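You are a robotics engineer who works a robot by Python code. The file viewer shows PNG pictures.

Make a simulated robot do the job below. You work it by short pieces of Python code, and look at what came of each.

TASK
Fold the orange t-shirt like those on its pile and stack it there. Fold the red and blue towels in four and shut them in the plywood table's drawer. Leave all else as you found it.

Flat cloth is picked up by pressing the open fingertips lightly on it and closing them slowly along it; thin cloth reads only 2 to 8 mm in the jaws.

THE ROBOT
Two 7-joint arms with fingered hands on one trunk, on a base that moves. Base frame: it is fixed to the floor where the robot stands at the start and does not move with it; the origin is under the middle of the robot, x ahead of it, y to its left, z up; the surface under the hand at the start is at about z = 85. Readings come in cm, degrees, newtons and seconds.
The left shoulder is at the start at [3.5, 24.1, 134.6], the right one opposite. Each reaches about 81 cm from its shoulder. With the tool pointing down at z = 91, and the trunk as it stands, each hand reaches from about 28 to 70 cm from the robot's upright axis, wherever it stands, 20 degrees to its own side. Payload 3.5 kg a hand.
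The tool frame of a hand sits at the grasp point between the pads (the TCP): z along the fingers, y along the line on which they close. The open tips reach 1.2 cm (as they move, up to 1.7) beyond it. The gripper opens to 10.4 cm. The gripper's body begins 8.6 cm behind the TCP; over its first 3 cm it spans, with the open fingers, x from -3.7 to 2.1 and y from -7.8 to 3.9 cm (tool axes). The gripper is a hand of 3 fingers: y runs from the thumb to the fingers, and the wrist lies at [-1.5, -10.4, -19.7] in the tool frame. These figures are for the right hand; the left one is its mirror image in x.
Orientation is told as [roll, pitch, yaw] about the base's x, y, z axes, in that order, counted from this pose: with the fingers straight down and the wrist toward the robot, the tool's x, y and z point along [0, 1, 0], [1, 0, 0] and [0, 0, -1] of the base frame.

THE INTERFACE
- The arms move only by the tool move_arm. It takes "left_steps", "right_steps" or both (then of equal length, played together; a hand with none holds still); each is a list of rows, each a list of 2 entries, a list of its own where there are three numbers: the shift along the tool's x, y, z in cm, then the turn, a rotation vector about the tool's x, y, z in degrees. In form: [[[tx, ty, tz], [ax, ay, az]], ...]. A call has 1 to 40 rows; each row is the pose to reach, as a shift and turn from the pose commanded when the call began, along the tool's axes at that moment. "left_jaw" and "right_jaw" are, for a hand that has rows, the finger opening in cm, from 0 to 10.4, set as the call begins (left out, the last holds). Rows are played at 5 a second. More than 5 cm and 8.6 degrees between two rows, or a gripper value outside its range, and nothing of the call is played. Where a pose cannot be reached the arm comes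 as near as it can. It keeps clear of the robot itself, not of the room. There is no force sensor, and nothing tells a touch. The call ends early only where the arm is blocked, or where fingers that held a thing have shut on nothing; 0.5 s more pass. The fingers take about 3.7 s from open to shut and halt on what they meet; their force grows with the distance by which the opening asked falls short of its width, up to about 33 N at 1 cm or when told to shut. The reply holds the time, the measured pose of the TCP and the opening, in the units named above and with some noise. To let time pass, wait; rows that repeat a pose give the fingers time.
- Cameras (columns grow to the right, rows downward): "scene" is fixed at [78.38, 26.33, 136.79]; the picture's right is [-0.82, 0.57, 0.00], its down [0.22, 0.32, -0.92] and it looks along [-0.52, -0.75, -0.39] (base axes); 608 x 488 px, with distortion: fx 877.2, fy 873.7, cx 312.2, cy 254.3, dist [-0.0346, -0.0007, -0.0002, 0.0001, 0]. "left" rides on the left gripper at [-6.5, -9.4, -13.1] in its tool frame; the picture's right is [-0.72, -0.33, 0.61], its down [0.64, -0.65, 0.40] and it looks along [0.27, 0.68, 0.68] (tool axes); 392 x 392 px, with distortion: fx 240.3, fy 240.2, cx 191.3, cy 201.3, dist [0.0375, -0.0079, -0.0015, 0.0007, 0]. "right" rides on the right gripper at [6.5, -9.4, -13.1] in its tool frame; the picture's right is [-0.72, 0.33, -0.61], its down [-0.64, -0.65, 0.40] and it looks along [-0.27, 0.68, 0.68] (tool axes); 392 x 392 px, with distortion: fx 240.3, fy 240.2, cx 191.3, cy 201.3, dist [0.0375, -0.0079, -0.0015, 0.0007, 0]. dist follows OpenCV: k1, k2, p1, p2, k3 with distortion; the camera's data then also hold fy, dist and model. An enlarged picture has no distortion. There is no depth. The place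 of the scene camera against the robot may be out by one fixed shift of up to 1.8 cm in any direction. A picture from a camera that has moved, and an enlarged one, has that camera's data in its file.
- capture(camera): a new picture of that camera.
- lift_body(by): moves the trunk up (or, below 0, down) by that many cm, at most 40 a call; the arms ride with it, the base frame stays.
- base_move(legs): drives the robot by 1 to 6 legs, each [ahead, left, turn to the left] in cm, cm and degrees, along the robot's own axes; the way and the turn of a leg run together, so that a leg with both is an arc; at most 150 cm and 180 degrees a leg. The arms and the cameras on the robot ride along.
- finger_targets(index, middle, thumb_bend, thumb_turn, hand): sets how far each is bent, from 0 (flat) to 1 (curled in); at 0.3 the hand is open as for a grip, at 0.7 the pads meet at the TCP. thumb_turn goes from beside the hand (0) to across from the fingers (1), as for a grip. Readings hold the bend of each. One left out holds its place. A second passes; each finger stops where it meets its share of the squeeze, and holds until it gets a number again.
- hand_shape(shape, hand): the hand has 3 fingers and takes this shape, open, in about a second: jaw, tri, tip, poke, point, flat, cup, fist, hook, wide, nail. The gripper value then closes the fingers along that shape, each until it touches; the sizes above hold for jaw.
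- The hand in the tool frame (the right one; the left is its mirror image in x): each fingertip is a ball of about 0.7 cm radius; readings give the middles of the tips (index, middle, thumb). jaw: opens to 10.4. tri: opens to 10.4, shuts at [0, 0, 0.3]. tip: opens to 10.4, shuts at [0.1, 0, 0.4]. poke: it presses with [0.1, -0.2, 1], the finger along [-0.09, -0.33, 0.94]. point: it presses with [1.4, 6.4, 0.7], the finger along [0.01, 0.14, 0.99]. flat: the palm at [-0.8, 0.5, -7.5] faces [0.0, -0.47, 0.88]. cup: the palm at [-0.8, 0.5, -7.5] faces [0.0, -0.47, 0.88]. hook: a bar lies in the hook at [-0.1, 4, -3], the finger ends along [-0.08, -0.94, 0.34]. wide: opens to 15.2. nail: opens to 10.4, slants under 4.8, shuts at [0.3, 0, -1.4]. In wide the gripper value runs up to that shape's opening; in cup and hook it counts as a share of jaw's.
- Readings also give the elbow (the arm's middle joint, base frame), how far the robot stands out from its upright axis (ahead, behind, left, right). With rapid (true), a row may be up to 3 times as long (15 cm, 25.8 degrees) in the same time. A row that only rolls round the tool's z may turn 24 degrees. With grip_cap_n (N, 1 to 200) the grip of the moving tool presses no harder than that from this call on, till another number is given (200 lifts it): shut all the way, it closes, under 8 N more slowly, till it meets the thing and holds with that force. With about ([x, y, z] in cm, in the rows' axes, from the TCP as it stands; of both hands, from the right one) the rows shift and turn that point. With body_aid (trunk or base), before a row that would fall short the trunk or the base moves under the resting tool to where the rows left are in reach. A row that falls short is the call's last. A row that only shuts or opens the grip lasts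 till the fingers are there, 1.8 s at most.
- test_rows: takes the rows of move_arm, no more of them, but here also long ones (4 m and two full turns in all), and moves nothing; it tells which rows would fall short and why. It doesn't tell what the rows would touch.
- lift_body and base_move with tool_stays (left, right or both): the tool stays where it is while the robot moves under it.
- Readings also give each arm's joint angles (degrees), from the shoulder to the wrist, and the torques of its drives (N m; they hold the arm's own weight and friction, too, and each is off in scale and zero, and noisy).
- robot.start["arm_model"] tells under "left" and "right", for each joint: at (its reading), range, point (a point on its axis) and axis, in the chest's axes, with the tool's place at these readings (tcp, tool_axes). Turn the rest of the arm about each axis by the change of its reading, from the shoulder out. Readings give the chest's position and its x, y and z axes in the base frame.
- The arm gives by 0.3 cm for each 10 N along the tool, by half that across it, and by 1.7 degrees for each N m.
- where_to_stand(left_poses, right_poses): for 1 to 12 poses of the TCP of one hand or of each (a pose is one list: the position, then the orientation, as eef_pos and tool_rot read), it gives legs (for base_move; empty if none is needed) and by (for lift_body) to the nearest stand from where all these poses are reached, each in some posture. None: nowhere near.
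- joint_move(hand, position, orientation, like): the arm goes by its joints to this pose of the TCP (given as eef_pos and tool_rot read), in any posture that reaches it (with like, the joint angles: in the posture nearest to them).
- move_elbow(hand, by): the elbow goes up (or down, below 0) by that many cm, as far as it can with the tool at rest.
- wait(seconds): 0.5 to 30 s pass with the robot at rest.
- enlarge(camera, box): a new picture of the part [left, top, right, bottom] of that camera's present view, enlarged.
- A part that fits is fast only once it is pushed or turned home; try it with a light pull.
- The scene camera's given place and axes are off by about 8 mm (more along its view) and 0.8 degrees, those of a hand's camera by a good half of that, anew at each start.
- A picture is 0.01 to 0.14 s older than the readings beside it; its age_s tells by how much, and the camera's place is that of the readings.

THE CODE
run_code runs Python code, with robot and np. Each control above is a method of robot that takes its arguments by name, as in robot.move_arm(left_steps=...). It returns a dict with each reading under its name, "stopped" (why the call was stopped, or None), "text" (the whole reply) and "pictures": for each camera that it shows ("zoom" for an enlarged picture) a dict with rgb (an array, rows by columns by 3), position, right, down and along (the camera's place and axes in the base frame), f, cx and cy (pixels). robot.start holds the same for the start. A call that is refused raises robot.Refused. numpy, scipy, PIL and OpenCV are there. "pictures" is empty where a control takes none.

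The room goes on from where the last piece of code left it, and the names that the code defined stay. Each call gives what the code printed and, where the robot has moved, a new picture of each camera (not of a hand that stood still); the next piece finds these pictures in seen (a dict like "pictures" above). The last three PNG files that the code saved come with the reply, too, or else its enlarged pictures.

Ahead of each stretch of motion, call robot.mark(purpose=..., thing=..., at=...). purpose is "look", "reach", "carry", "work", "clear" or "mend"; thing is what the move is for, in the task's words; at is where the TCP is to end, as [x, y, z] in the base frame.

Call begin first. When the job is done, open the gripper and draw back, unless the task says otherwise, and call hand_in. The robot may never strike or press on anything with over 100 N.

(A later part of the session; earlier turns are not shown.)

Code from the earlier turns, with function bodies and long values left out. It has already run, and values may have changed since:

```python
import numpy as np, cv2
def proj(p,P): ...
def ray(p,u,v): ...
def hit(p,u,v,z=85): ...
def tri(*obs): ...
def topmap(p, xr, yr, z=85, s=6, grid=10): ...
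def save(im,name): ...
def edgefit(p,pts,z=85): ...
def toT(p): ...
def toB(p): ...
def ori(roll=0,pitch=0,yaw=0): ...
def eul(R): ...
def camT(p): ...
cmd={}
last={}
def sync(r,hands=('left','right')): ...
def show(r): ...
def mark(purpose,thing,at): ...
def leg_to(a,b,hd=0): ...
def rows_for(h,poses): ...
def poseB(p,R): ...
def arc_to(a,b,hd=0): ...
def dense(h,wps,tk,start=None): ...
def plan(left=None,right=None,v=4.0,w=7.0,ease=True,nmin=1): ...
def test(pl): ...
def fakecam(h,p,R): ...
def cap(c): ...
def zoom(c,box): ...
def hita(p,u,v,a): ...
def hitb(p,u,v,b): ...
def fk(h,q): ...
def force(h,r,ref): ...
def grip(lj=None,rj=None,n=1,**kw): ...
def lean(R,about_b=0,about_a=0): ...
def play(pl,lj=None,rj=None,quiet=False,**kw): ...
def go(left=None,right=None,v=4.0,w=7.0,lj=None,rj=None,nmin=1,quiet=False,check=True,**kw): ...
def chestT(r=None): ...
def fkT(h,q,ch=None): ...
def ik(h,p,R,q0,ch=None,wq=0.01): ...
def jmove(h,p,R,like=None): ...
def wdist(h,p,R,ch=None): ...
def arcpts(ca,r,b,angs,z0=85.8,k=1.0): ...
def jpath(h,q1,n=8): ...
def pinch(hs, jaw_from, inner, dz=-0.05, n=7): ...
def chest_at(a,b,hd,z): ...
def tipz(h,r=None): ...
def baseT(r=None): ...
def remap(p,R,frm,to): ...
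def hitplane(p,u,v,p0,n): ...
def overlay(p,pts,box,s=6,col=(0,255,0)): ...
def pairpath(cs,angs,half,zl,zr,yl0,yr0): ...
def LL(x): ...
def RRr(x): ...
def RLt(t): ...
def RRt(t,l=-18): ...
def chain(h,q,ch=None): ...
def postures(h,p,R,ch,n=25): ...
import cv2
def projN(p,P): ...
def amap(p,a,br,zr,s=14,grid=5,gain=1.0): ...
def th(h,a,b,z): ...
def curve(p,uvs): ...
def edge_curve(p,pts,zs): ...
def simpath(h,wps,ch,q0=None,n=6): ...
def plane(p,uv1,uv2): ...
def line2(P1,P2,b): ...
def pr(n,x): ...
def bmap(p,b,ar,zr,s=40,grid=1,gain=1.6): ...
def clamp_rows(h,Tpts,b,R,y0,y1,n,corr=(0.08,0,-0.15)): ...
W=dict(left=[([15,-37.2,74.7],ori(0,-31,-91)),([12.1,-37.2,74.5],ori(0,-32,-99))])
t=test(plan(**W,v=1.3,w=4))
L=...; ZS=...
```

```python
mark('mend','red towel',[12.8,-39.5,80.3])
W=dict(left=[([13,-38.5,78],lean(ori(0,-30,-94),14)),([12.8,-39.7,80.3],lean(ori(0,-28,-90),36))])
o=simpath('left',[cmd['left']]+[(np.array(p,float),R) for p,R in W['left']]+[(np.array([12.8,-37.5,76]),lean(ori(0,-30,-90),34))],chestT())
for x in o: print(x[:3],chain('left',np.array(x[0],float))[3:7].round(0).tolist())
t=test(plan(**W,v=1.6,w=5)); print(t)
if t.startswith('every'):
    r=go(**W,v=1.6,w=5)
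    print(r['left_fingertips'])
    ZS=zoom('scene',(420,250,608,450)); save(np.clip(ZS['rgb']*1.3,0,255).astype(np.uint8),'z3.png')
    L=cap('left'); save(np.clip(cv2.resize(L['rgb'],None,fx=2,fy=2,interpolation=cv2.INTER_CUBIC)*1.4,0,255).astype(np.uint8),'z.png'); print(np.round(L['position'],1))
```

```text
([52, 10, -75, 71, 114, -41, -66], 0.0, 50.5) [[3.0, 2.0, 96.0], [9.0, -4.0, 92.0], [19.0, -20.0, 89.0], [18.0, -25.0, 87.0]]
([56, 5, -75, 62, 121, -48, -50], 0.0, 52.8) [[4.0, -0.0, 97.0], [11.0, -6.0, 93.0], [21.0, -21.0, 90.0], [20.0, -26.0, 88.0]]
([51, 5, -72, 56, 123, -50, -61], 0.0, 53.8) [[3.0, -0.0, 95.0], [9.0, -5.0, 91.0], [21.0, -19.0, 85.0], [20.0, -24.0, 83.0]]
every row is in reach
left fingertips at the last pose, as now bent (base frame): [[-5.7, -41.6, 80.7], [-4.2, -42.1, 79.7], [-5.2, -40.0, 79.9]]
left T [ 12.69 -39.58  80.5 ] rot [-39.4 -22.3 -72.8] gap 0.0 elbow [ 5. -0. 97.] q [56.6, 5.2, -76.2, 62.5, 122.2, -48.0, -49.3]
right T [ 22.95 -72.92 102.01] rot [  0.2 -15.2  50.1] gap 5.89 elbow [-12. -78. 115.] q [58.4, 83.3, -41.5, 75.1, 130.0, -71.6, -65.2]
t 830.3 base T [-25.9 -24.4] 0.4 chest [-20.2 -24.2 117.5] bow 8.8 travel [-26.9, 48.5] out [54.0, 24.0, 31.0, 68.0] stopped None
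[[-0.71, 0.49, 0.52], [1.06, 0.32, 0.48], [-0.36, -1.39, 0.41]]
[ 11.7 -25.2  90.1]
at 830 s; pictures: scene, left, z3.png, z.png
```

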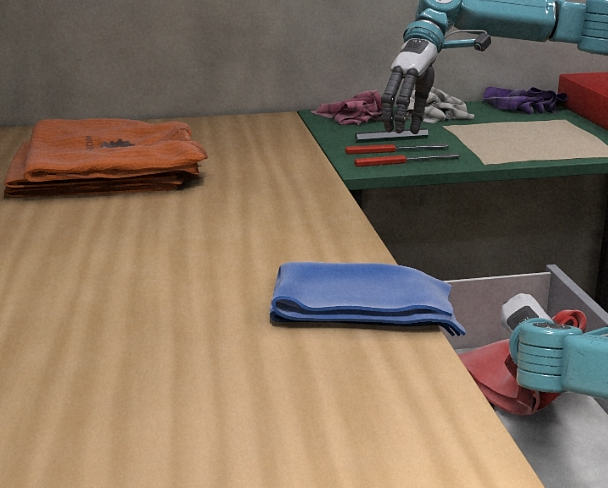

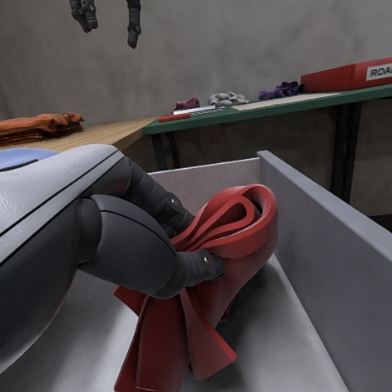

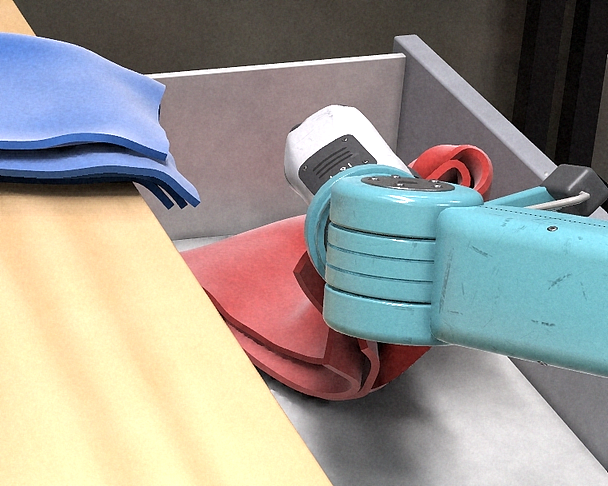

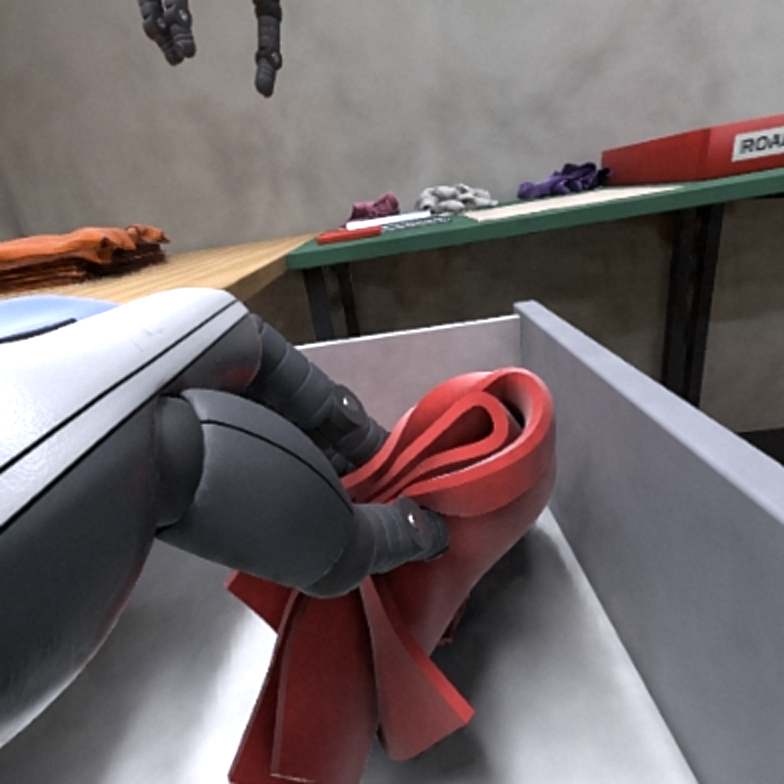

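```python
W=dict(left=[([13.2,-43,86.5],lean(ori(0,-20,-88),14)),([13.3,-43,95.5],ori(0,-10,-88)),([13.5,-26,96.5],ori(0,-2,-88)),([14.2,-13,95.5],ori(0,2,-88)),([14.3,-11.6,93],ori(0,4,-88))],
       right=[([23,-73,102],ori(0,-15,50)),([23,-72,102],ori(0,-14,52)),([23,-62,101],ori(0,-10,60)),([23,-50,99],ori(0,-6,68)),([23,-47,98],ori(0,-5,70))])
w=[cmd['left']]+[(np.array(p,float),R) for p,R in W['left']]+[(np.array([14.3,b,z]),ori(0,p,-88)) for b,z,p in ((-15,85,14),(-21.5,79,24),(-30,73,34),(-35,74,34),(-37,86,20))]
for x in simpath('left',w,chestT()): print(x[:3],chain('left',np.array(x[0],float))[3:7].round(0).tolist())
t=test(plan(**W,v=2.8,w=6)); print(t)
```

```text
([75, 5, -91, 82, 98, -32, -22], 0.01, 47.5) [[9.0, -0.0, 105.0], [14.0, -8.0, 103.0], [18.0, -27.0, 101.0], [17.0, -31.0, 98.0]]
([95, 3, -93, 94, 83, -40, 4], 0.0, 44.0) [[12.0, -1.0, 115.0], [15.0, -10.0, 114.0], [14.0, -29.0, 113.0], [14.0, -33.0, 110.0]]
([99, 30, -93, 115, 92, -48, -4], 0.0, 36.1) [[9.0, 13.0, 117.0], [13.0, 4.0, 117.0], [15.0, -15.0, 116.0], [15.0, -18.0, 111.0]]
([99, 51, -93, 120, 102, -55, -24], 0.0, 33.9) [[3.0, 22.0, 117.0], [9.0, 14.0, 117.0], [16.0, -3.0, 116.0], [16.0, -6.0, 111.0]]
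([97, 52, -95, 120, 99, -54, -25], 0.0, 34.1) [[2.0, 22.0, 116.0], [8.0, 15.0, 115.0], [15.0, -3.0, 114.0], [16.0, -6.0, 109.0]]
([92, 37, -103, 113, 83, -54, -13], 0.0, 36.8) [[7.0, 16.0, 113.0], [12.0, 8.0, 111.0], [16.0, -10.0, 106.0], [16.0, -12.0, 101.0]]
([88, 16, -107, 98, 77, -59, -4], 0.0, 42.5) [[11.0, 6.0, 111.0], [14.0, -2.0, 107.0], [16.0, -20.0, 102.0], [16.0, -22.0, 96.0]]
([79, -9, -110, 66, 79, -64, -7], 0.01, 51.9) [[9.0, -7.0, 106.0], [13.0, -15.0, 102.0], [16.0, -32.0, 95.0], [16.0, -32.0, 90.0]]
([78, -20, -108, 52, 81, -67, -12], 0.0, 54.7) [[7.0, -13.0, 107.0], [12.0, -20.0, 103.0], [16.0, -37.0, 97.0], [16.0, -38.0, 91.0]]
([90, -7, -97, 78, 83, -65, -2], 0.0, 48.8) [[11.0, -6.0, 112.0], [14.0, -15.0, 111.0], [16.0, -34.0, 108.0], [16.0, -35.0, 103.0]]
every row is in reach
left fingertips at the last pose, as now bent (base frame): [[7.4, -16.5, 92.6], [9.1, -17.1, 92.7], [8.5, -14.9, 92.9]]
right fingertips at the last pose, as now bent (base frame): [[3.7, -49.1, 98.0], [4.9, -50.3, 98.0], [-1.1, -54.9, 97.4]]
at 830 s; pictures: scene
```

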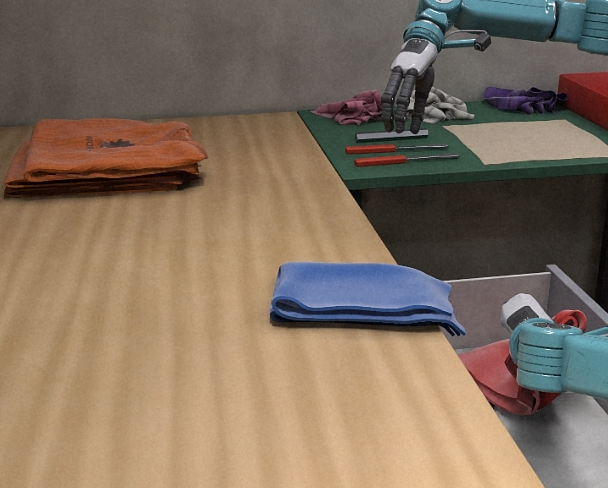

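```python
W['right'][3]=([23,-56,99],ori(0,-6,68)); W['right'][4]=([23,-55,98],ori(0,-5,70)); W['right'][2]=([23,-64,101],ori(0,-10,60))
mark('mend','red towel',[14.3,-11.6,93])
r=go(**W,v=2.6,w=6)
print(r['left_fingertips'])
Rr=cap('right'); L=cap('left')
save(np.clip(np.hstack([cv2.resize(x['rgb'],None,fx=2,fy=2,interpolation=cv2.INTER_CUBIC) for x in (L,Rr)])*1.4,0,255).astype(np.uint8),'z.png')
```

```text
left T [ 14.24 -11.47  93.15] rot [ -0.3   4.1 -88.2] gap 0.0 elbow [  2.  22. 117.] q [100.4, 52.0, -99.0, 119.7, 101.2, -52.5, -26.2]
right T [ 22.98 -54.98  97.99] rot [ 0.1 -4.8 69.9] gap 5.89 elbow [ -6. -75. 112.] q [65.6, 68.3, -47.9, 97.5, 109.7, -72.6, -47.4]
t 835.2 base T [-25.9 -24.4] 0.4 chest [-20.2 -24.2 117.4] bow 8.9 travel [-26.9, 48.5] out [53.0, 24.0, 53.0, 58.0] stopped None
[[-0.66, 0.39, 0.43], [1.06, 0.32, 0.48], [-0.29, -1.48, 0.36]]
at 837 s; pictures: scene, right, left, z.png
```

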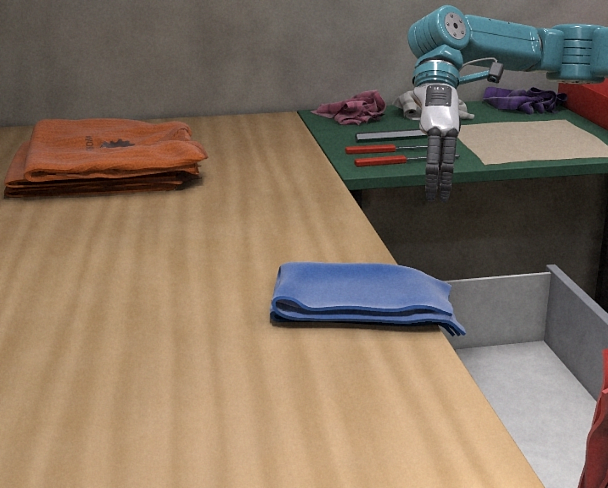

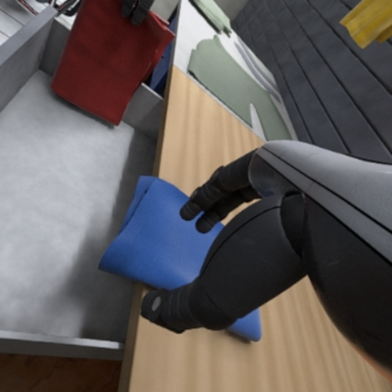

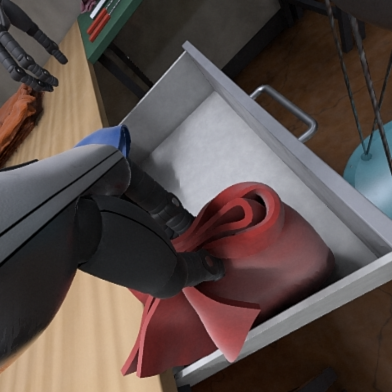

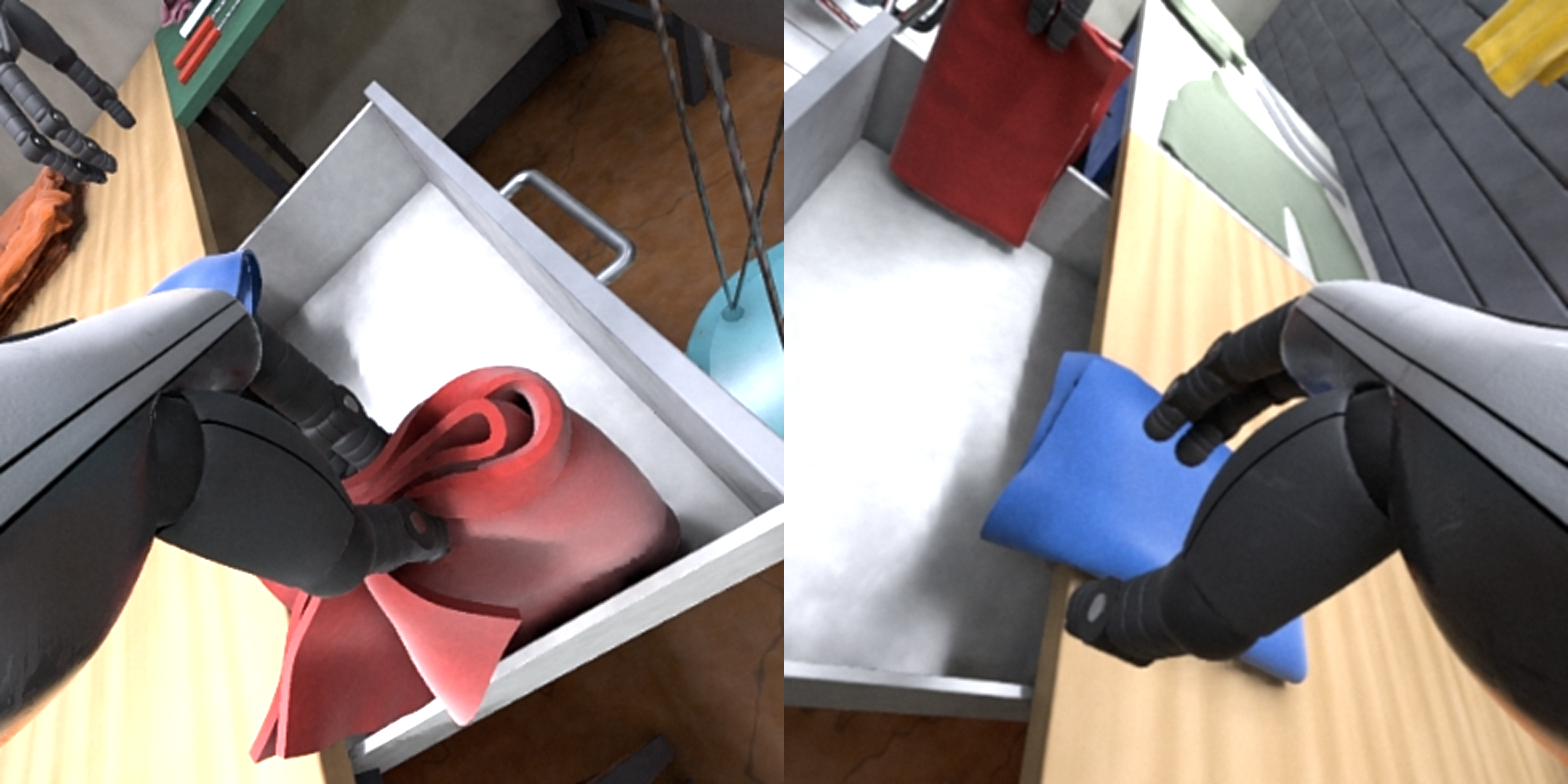

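```python
mark('carry','red towel',[14.3,-29,74])
W=dict(left=[([14.3,-12.0,90.5],ori(0,7,-88)),([14.3,-15.3,85],ori(0,15,-88)),([14.3,-21.5,79],ori(0,25,-88)),([14.3,-28.3,74.3],ori(0,35,-88))])
t=test(plan(**W,v=2,w=5)); print(t)
if t.startswith('every'):
    r=go(**W,v=2,w=5)
    print(r['left_fingertips'])
    Rr=cap('right'); L=cap('left')
    ZR=zoom('right',(0,40,170,210))
    save(np.clip(np.hstack([cv2.resize(x['rgb'],None,fx=2,fy=2,interpolation=cv2.INTER_CUBIC) for x in (L,ZR)])*1.3,0,255).astype(np.uint8),'z.png')
```

```text
every row is in reach
left fingertips at the last pose, as now bent (base frame): [[0.6, -31.3, 73.9], [2.3, -32.0, 73.9], [1.6, -30.1, 75.0]]
left T [ 14.17 -28.21  74.48] rot [ -0.1  35.1 -88. ] gap 0.0 elbow [ 10.  -6. 107.] q [81.5, -6.0, -109.4, 71.9, 78.3, -66.7, -5.2]
right T [ 22.97 -55.01  98.02] rot [ 0.1 -4.8 69.9] gap 5.89 elbow [ -6. -75. 112.] q [65.6, 68.3, -47.9, 97.5, 109.7, -72.6, -47.4]
t 841.2 base T [-25.9 -24.4] 0.4 chest [-20.2 -24.2 117.4] bow 8.9 travel [-26.9, 48.5] out [53.0, 24.0, 30.0, 58.0] stopped None
[[-0.62, 0.28, 0.35], [1.07, 0.34, 0.4], [-0.32, -1.63, 0.38]]
at 842 s; pictures: scene, left, z.png
```

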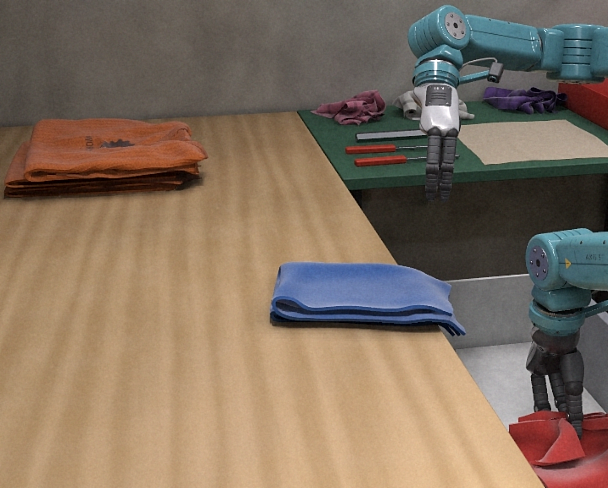

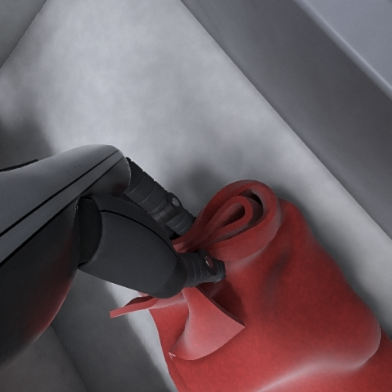

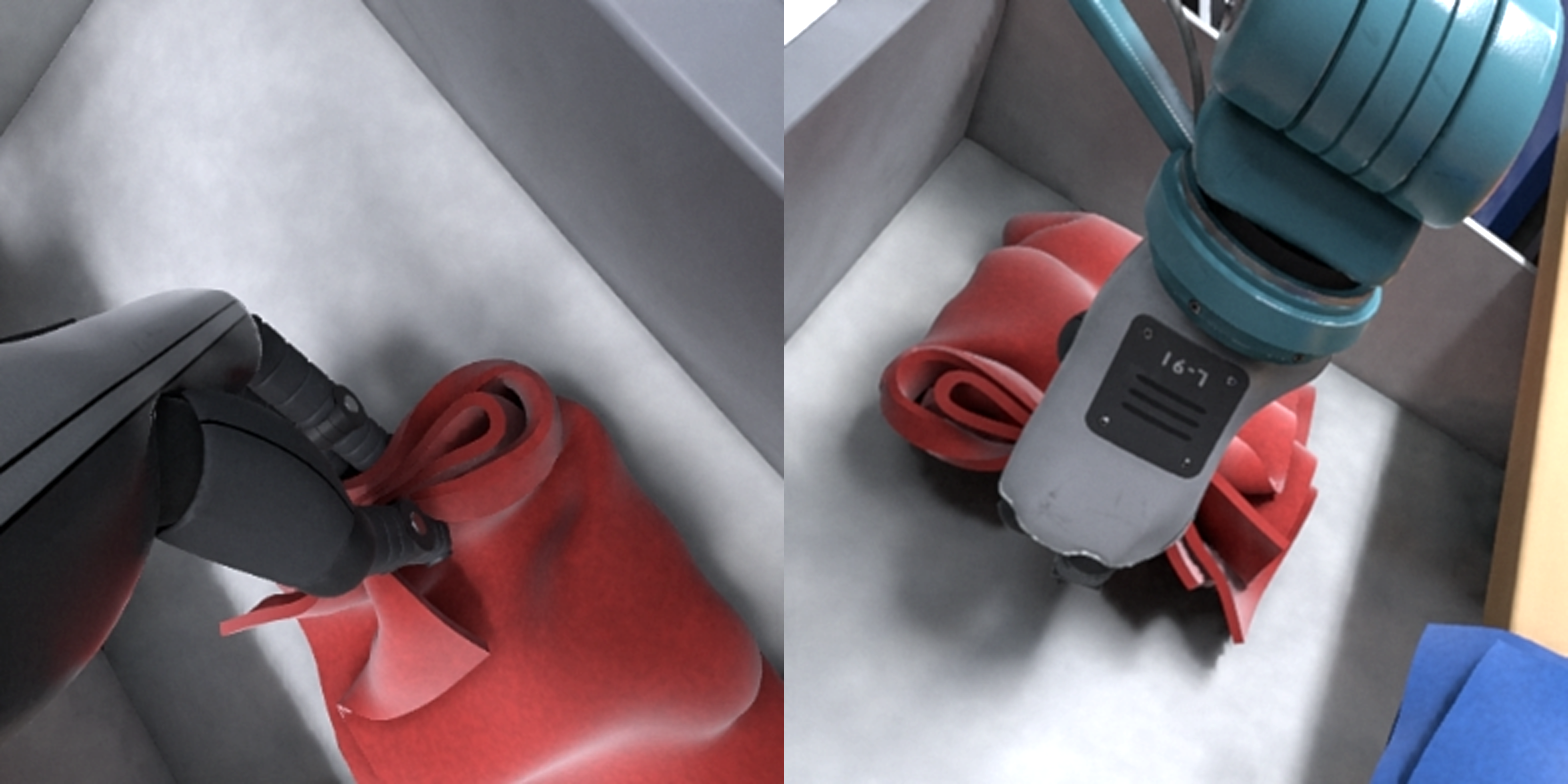

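```python
mark('carry','red towel',[14.2,-30.8,72.7])
W=dict(left=[([14.2,-30.9,72.6],ori(0,42,-88))])
t=test(plan(**W,v=1.2,w=4)); print(t)
print(test(plan(left=W['left']+[([14.2,-35,72.8],ori(0,34,-88)),([14.2,-36,80],ori(0,24,-88))],v=2,w=4)))
if t.startswith('every'):
    r=go(**W,v=1.2,w=4)
    print(r['left_fingertips'])
    L=cap('left')
    ZR=zoom('right',(0,40,170,210))
    save(np.clip(np.hstack([cv2.resize(x['rgb'],None,fx=2,fy=2,interpolation=cv2.INTER_CUBIC) for x in (L,ZR)])*1.3,0,255).astype(np.uint8),'z.png')
```

```text
every row is in reach
left fingertips at the last pose, as now bent (base frame): [[-0.4, -33.6, 72.3], [1.2, -34.2, 72.3], [0.4, -32.4, 73.5]]
every row is in reach
left fingertips at the last pose, as now bent (base frame): [[-2.5, -38.4, 79.7], [-1.0, -39.0, 79.7], [-1.6, -36.9, 80.4]]
left T [ 14.03 -30.8   72.86] rot [ -0.2  42.2 -88.1] gap 0.0 elbow [  7. -12. 105.] q [73.5, -17.8, -105.1, 52.1, 73.3, -75.4, -12.2]
right T [ 22.98 -55.    98.02] rot [ 0.1 -4.8 69.9] gap 5.89 elbow [ -6. -75. 112.] q [65.5, 68.2, -48.0, 97.4, 109.7, -72.5, -47.5]
t 842.7 base T [-25.9 -24.4] 0.4 chest [-20.2 -24.2 117.5] bow 8.8 travel [-26.9, 48.5] out [53.0, 24.0, 31.0, 58.0] stopped None
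[[-0.62, 0.28, 0.35], [1.07, 0.34, 0.4], [-0.32, -1.63, 0.38]]
at 843 s; pictures: scene, left, z.png
```

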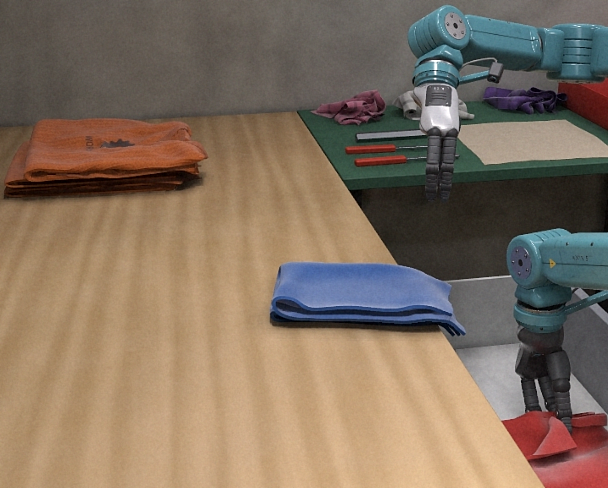

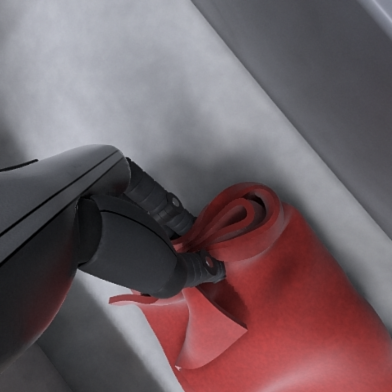

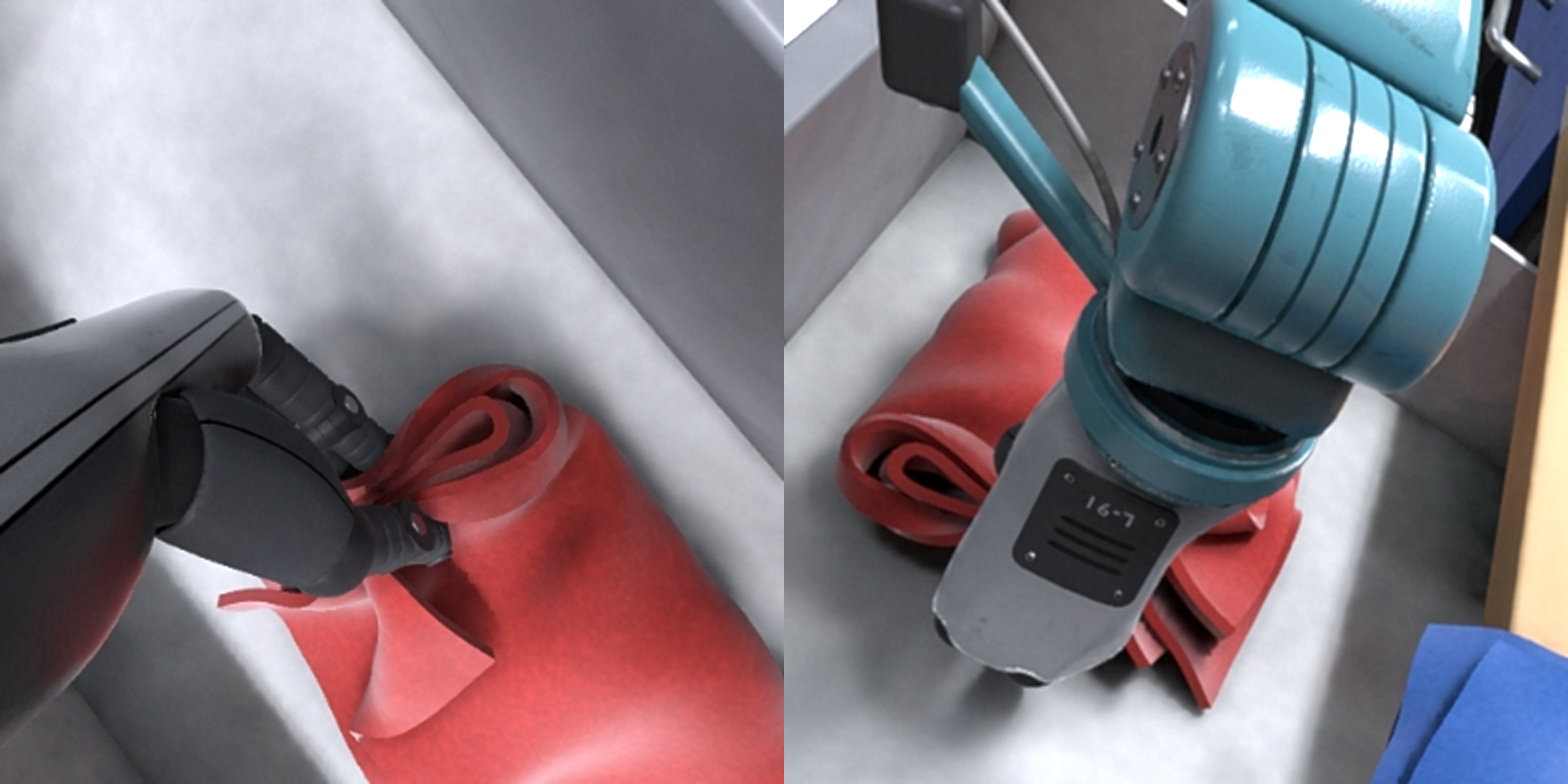

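```python
r=go(left=[([14.2,-32.1,72.4],ori(0,38,-88))],v=0.8,w=4,quiet=True)
mark('clear','red towel',[14.2,-37,80])
r=grip(2.8,None,quiet=True)
W=dict(left=[([14.2,-36.3,72.3],ori(0,26,-88)),([14.5,-37.5,74],ori(0,20,-88)),([15,-37,80],ori(0,14,-88))])
t=test(plan(**W,v=1.5,w=4)); print(t)
if t.startswith('every'):
    r=go(**W,v=1.5,w=4)
    L=cap('left')
    ZR=zoom('right',(0,40,170,210))
    save(np.clip(np.hstack([cv2.resize(x['rgb'],None,fx=2,fy=2,interpolation=cv2.INTER_CUBIC) for x in (L,ZR)])*1.3,0,255).astype(np.uint8),'z.png')
    ZS=zoom('scene',(470,370,608,488)); save(np.clip(ZS['rgb']*1.2,0,255).astype(np.uint8),'z3.png')
```

```text
every row is in reach
left fingertips at the last pose, as now bent (base frame): [[-2.9, -41.3, 79.2], [-1.3, -42.0, 79.2], [-0.8, -37.7, 80.4]]
left T [ 14.89 -36.87  80.13] rot [  0.1  14.1 -88. ] gap 2.79 elbow [  8.  -5. 104.] q [72.1, -3.5, -86.7, 76.5, 66.6, -65.8, -9.7]
right T [ 22.98 -55.    98.02] rot [ 0.1 -4.8 69.9] gap 5.89 elbow [ -6. -75. 112.] q [65.5, 68.2, -48.0, 97.4, 109.7, -72.5, -47.5]
t 848.6 base T [-25.9 -24.4] 0.4 chest [-20.2 -24.2 117.5] bow 8.8 travel [-26.9, 48.5] out [53.0, 24.0, 30.0, 58.0] stopped None
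at 849 s; pictures: scene, left, z.png, z3.png
```

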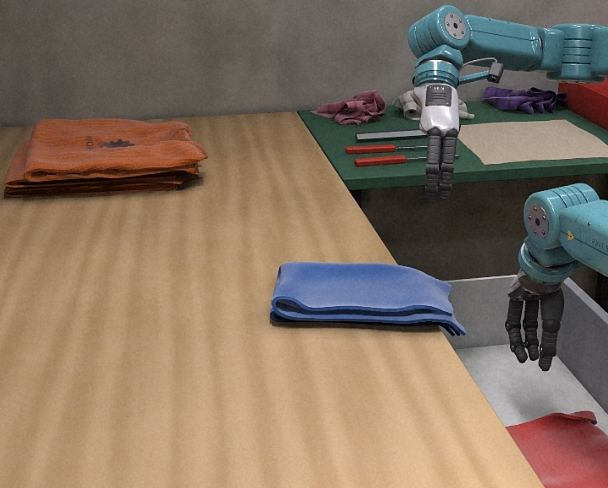

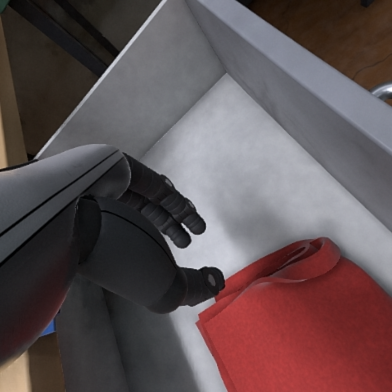

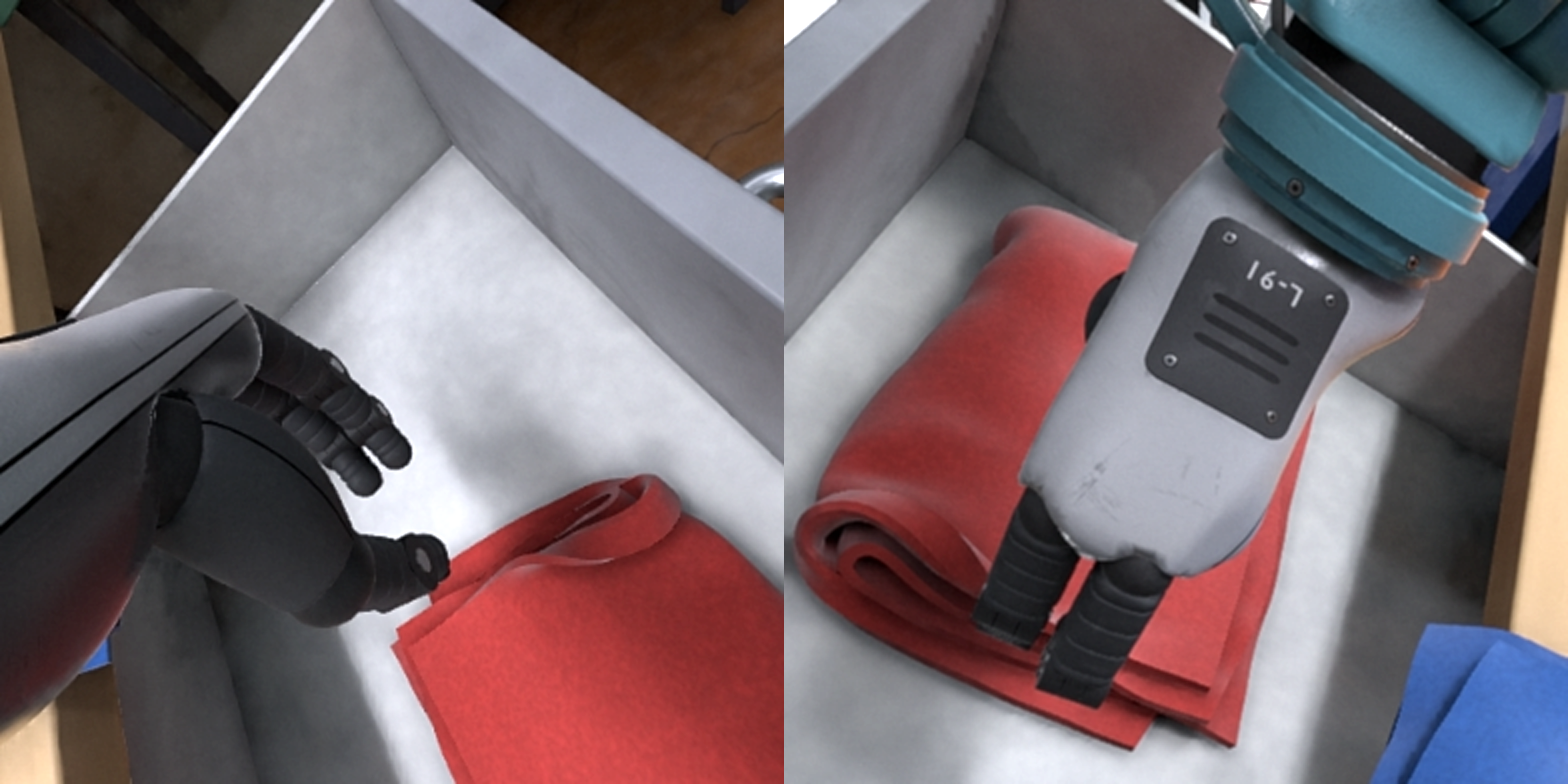

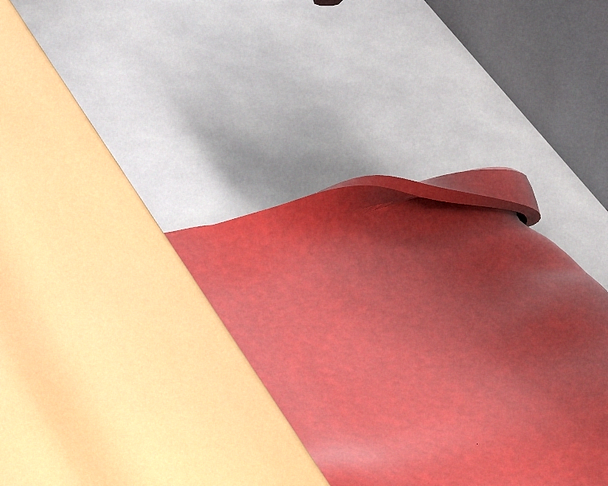

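```python
Rr=cap('right')
save(np.clip(np.hstack([topmap(L,(0,30),(-42,-5),71.5,s=16,grid=5),topmap(ZR,(0,30),(-42,-5),71.5,s=16,grid=5)])*1.4,0,255).astype(np.uint8),'t.png')
pr('cuff side',tri((L,683/2,512/2),(ZS,540,216)))
pr('cuff top end',tri((L,520/2,563/2),(ZS,365,181)))
pr('top corner',tri((L,392/2,645/2),(ZR,(1213-784)/2,688/2)))
print('free edge',[hit(L,u/2,v/2,72.8).round(1).tolist() for u,v in [(683,512),(660,540),(620,558),(560,565),(520,563)]])
print('fold side',[hit(L,u/2,v/2,70.9).round(1).tolist() for u,v in [(685,515),(730,545),(783,592)]], np.round(L['position'],1))
```

```text
cuff side [  7.1 -31.8  71.6] [0.7, 0.7]
cuff top end [ 13.1 -32.9  73.5] [1.11, 1.11]
top corner [ 21.6 -33.9  72.4] [0.45, 0.45]
free edge [[7.7, -32.2, 72.8], [9.0, -31.7, 72.8], [10.7, -31.9, 72.8], [12.8, -32.8, 72.8], [14.2, -33.7, 72.8]]
fold side [[7.7, -32.1, 70.9], [7.2, -30.4, 70.9], [6.9, -28.4, 70.9]] [  8.2 -31.3  95.1]
at 849 s; pictures: t.png
```

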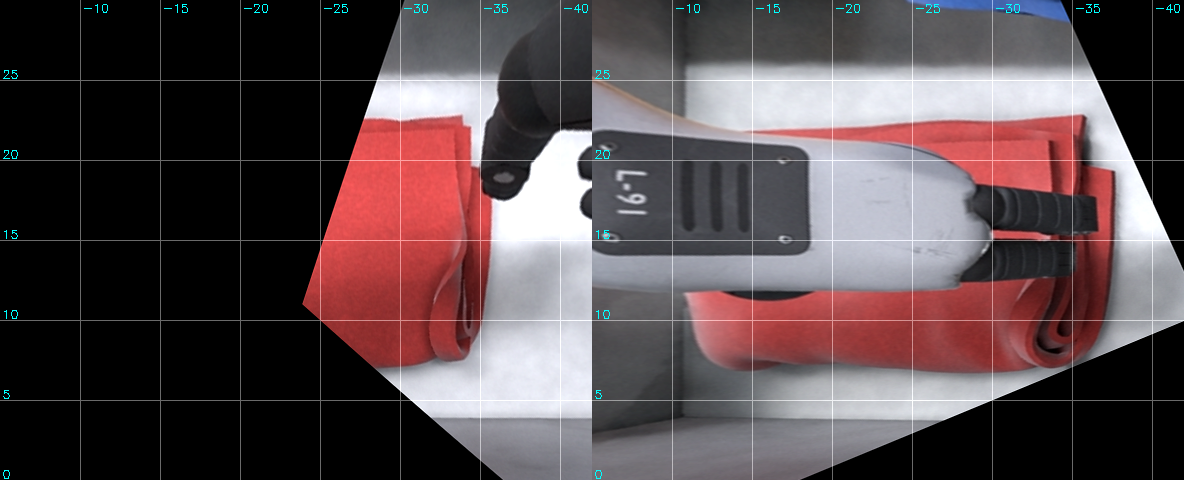

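```python
Rs=ori(0,-3,-98)
Tth=np.array([9.2,-24.3,71.75])
def tcp_for(y): return Tth+y*Rs[:,1]-0.33*Rs[:,2]+np.array([0.12,-0.08,-0.15])
p0=tcp_for(2.3); print(p0, tcp_for(5.9))
mark('reach','red towel',p0)
W=dict(left=[([10.5,-30,77.5],ori(0,2,-95)),(p0+[0,0,2.2],Rs),(p0,Rs)])
t=test(plan(**W,v=2,w=5)); print(t)
if t.startswith('every'):
    r0=dict(last)
    r=go(**W,v=2,w=5,lj=3.0,quiet=True); print(tipz('left'),force('left',r,r0)[0])
    mark('mend','red towel',tcp_for(5.9))
    pl={'left':[(tcp_for(min(5.9,2.3+0.28*i)),Rs) for i in range(1,15)]}
    r=play(pl,lj=10.4); print(tipz('left'))
    L=cap('left')
    ZR=zoom('right',(0,40,170,210))
    save(np.clip(np.hstack([cv2.resize(x['rgb'],None,fx=2,fy=2,interpolation=cv2.INTER_CUBIC) for x in (L,ZR)])*1.3,0,255).astype(np.uint8),'z.png')
```

```text
[  9.00274419 -26.63739238  72.04992045] [  8.50240766 -30.19747176  72.23832989]
every row is in reach
left fingertips at the last pose, as now bent (base frame): [[-4.5, -29.3, 71.9], [-3.0, -30.2, 71.9], [-1.7, -26.0, 71.8]]
[[7.95, -28.59, 72.0], [9.63, -28.83, 71.97], [9.28, -24.26, 71.82]] [ 4.7 -6.2 -1.2]
left T [  8.37 -30.09  72.4 ] rot [ -0.2  -2.7 -98. ] gap 9.55 elbow [ 4.  7. 98.] q [57.3, 19.1, -88.8, 94.6, 67.8, -44.9, -28.7]
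right T [ 22.98 -55.    98.03] rot [ 0.1 -4.8 69.9] gap 5.89 elbow [ -6. -75. 112.] q [65.6, 68.3, -47.9, 97.4, 109.7, -72.6, -47.4]
t 854.4 base T [-25.9 -24.4] 0.4 chest [-20.2 -24.2 117.5] bow 8.9 travel [-26.9, 48.5] out [53.0, 24.0, 37.0, 58.0] stopped None
[[6.99, -35.64, 72.38], [8.58, -36.16, 72.31], [9.09, -24.37, 71.89]]
at 856 s; pictures: scene, left, z.png
```

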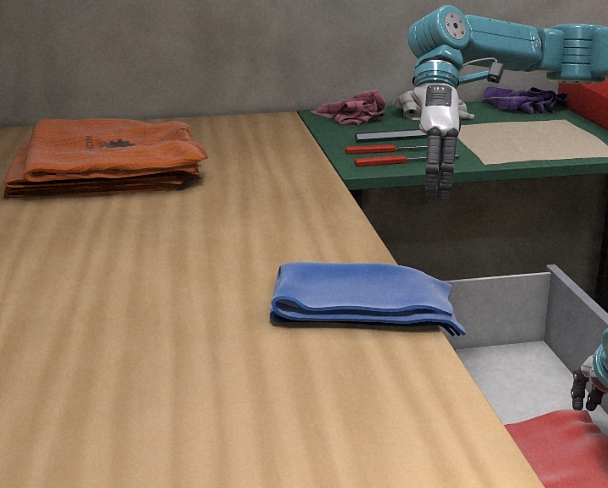

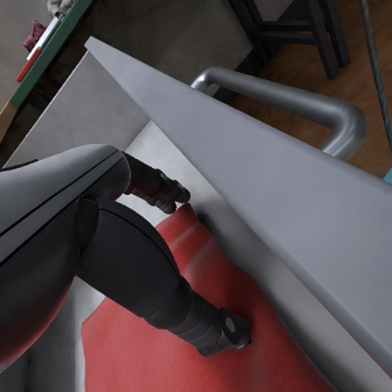

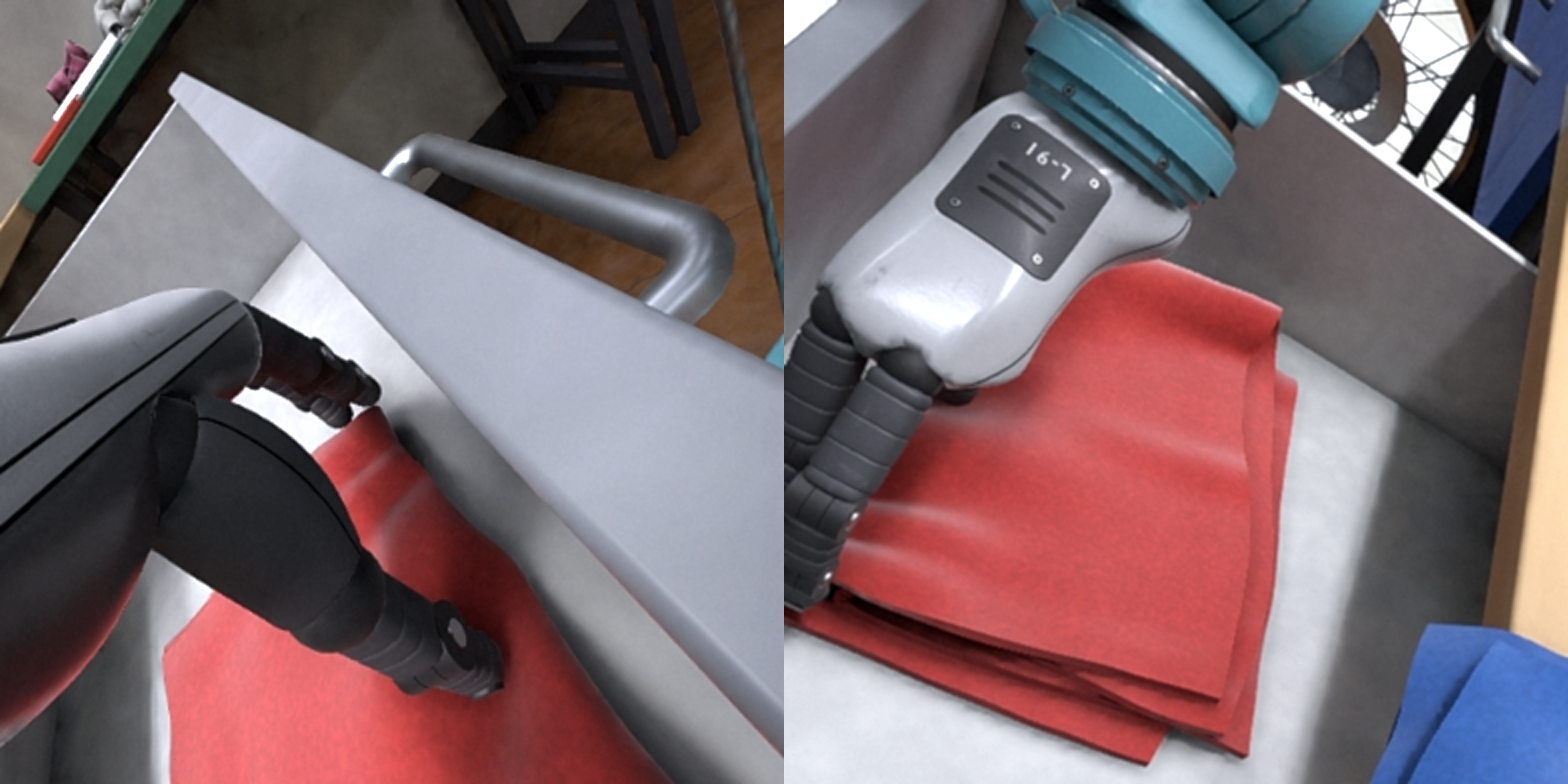

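```python
mark('clear','red towel',[9.5,-29,78])
r=go(left=[([9.2,-29.6,76.5],ori(0,-3,-96))],v=2,w=5,quiet=True)
mark('reach','blue towel',[19,-42,85.3])
W=dict(left=[([13,-24,88],ori(0,-8,-86)),([18,-17,94],ori(0,-14,-76)),([20,-15,95],ori(0,-18,-70))],
       right=[([22,-52,96],ori(0,-24,36)),([19.3,-44,90.5],ori(0,-44,0)),([18.5,-42,85.5],ori(0,-50,-11))])
t=test(plan(**W,v=3,w=7)); print(t)
if t.startswith('every'):
    r=go(**W,v=3,w=7,lj=5,rj=8.0)
    print(tipz('right'))
    PE={c:cap(c) for c in ['left','right']}
    save(np.hstack([cv2.resize(np.clip(PE[c]['rgb']*1.4,0,255).astype(np.uint8),None,fx=2,fy=2,interpolation=cv2.INTER_CUBIC) for c in PE]),'h.png')
    save(amap(PE['right'],24.2,(-58,-32),(78,92),s=40,grid=2,gain=1.8),'am.png')
```

```text
every row is in reach
left fingertips at the last pose, as now bent (base frame): [[11.0, -27.3, 96.6], [12.7, -27.7, 96.6], [12.5, -16.2, 93.1]]
right fingertips at the last pose, as now bent (base frame): [[2.0, -46.9, 88.1], [1.0, -48.3, 88.1], [-2.4, -44.5, 82.5]]
left T [ 19.95 -14.91  95.12] rot [ -0.2 -18.1 -70.1] gap 4.93 elbow [ -1.  23. 108.] q [66.5, 53.8, -63.7, 117.7, 87.7, -44.2, -17.3]
right T [ 18.37 -41.93  85.62] rot [ -0.  -49.9 -10.9] gap 8.0 elbow [-13. -66.  93.] q [18.3, 39.9, -68.1, 125.1, -64.0, -83.3, 89.4]
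t 862.7 base T [-25.9 -24.4] 0.4 chest [-20.2 -24.2 117.5] bow 8.8 travel [-26.9, 48.5] out [49.0, 24.0, 54.0, 48.0] stopped None
[[21.79, -41.92, 88.88], [21.41, -43.63, 89.03], [15.56, -41.33, 81.75]]
at 863 s; pictures: scene, right, left, h.png, am.png
```

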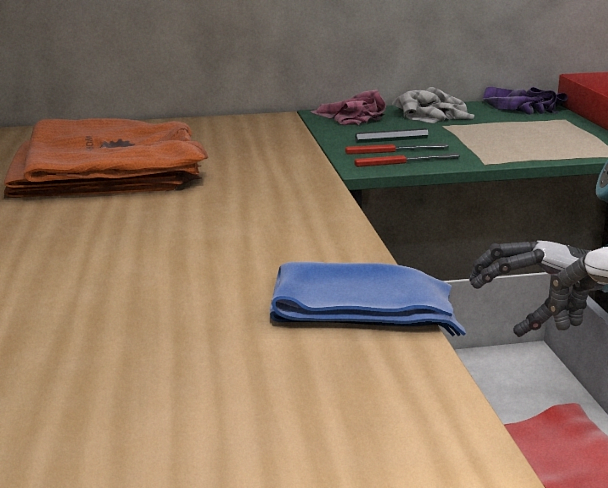

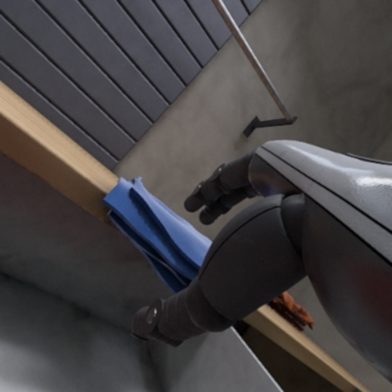

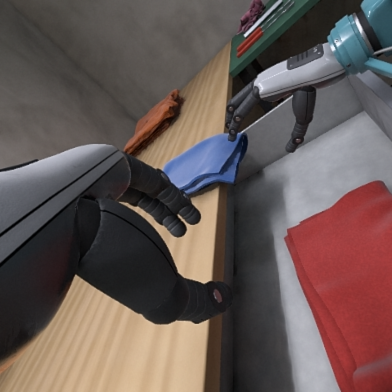

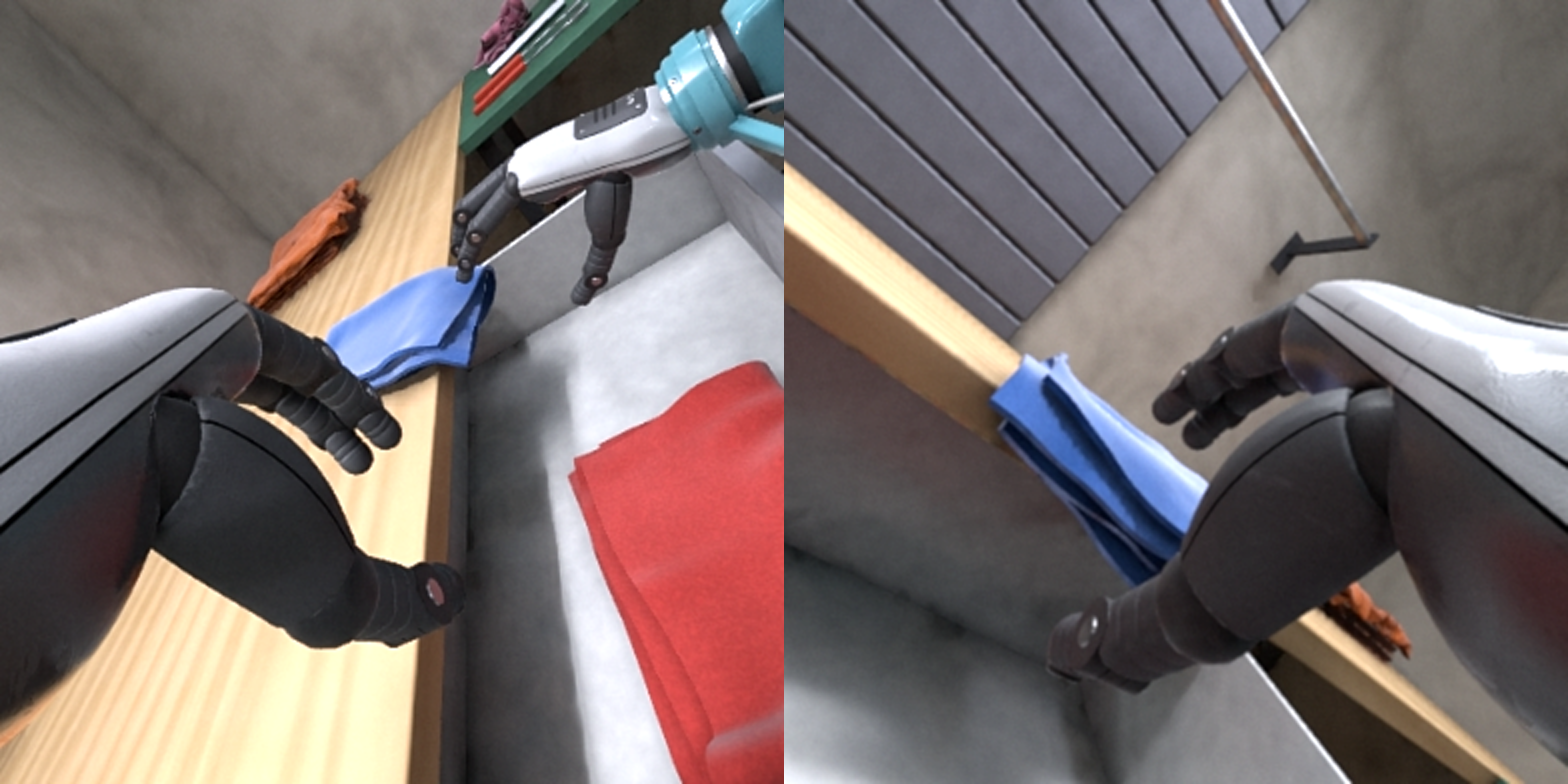

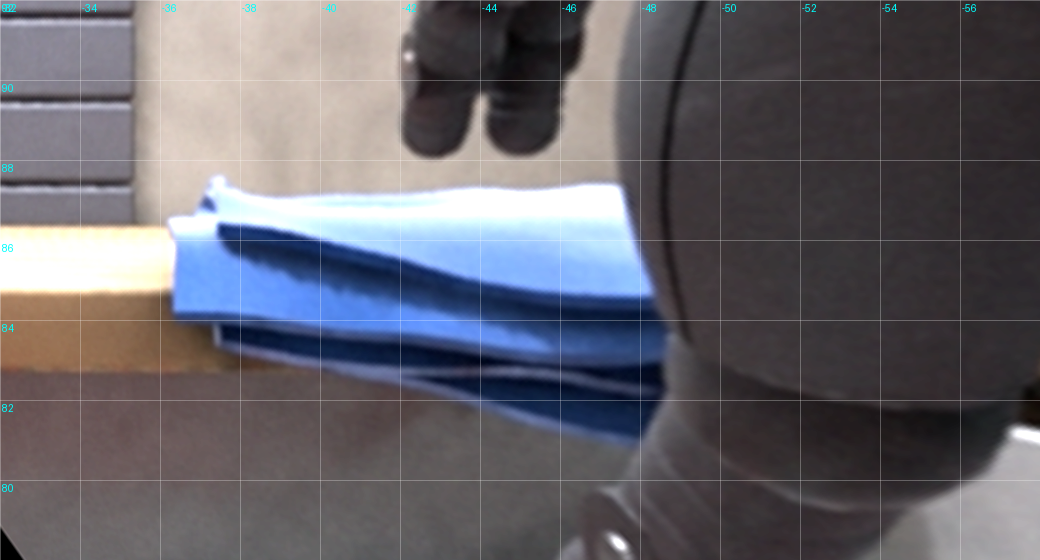

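```python
ZL=zoom('left',(200,110,310,200))
im=np.clip(cv2.resize(ZL['rgb'],None,fx=2.5,fy=2.5,interpolation=cv2.INTER_CUBIC)*1.6,0,255).astype(np.uint8)
for t in tipz('right'):
    u,v=projN(ZL,np.array(t)); cv2.circle(im,(int(2.5*u),int(2.5*v)),28,(0,255,0),1)
cr=np.array(PE['right']['position'])
for a,col in ((24,(255,0,255)),(25,(0,255,0)),(26,(255,255,0))):
    for b,z in [(-37.4,83.35),(-40,82.75),(-42,82.4),(-44,81.9),(-46,81.4),(-48,80.9)]:
        P=np.array([24.2,b,z]); Q=cr+(P-cr)*(a-cr[0])/(24.2-cr[0]); u,v=projN(ZL,Q); cv2.circle(im,(int(2.5*u),int(2.5*v)),2,col,-1)
for b in np.arange(-30,-56,-3):
    for z in (85,82.7):
        u,v=projN(ZL,np.array([27.45,b,z])); cv2.circle(im,(int(2.5*u),int(2.5*v)),2,(255,0,0),-1)
save(im,'z.png')
ZS=zoom('scene',(400,250,560,360)); save(np.clip(ZS['rgb']*1.3,0,255).astype(np.uint8),'z3.png')
print(np.round(cr,1),np.round(ZL['position'],1))
```

```text
[  3.8 -32.5  87. ] [  9.5  -4.9 104.7]
at 863 s; pictures: z.png, z3.png
```

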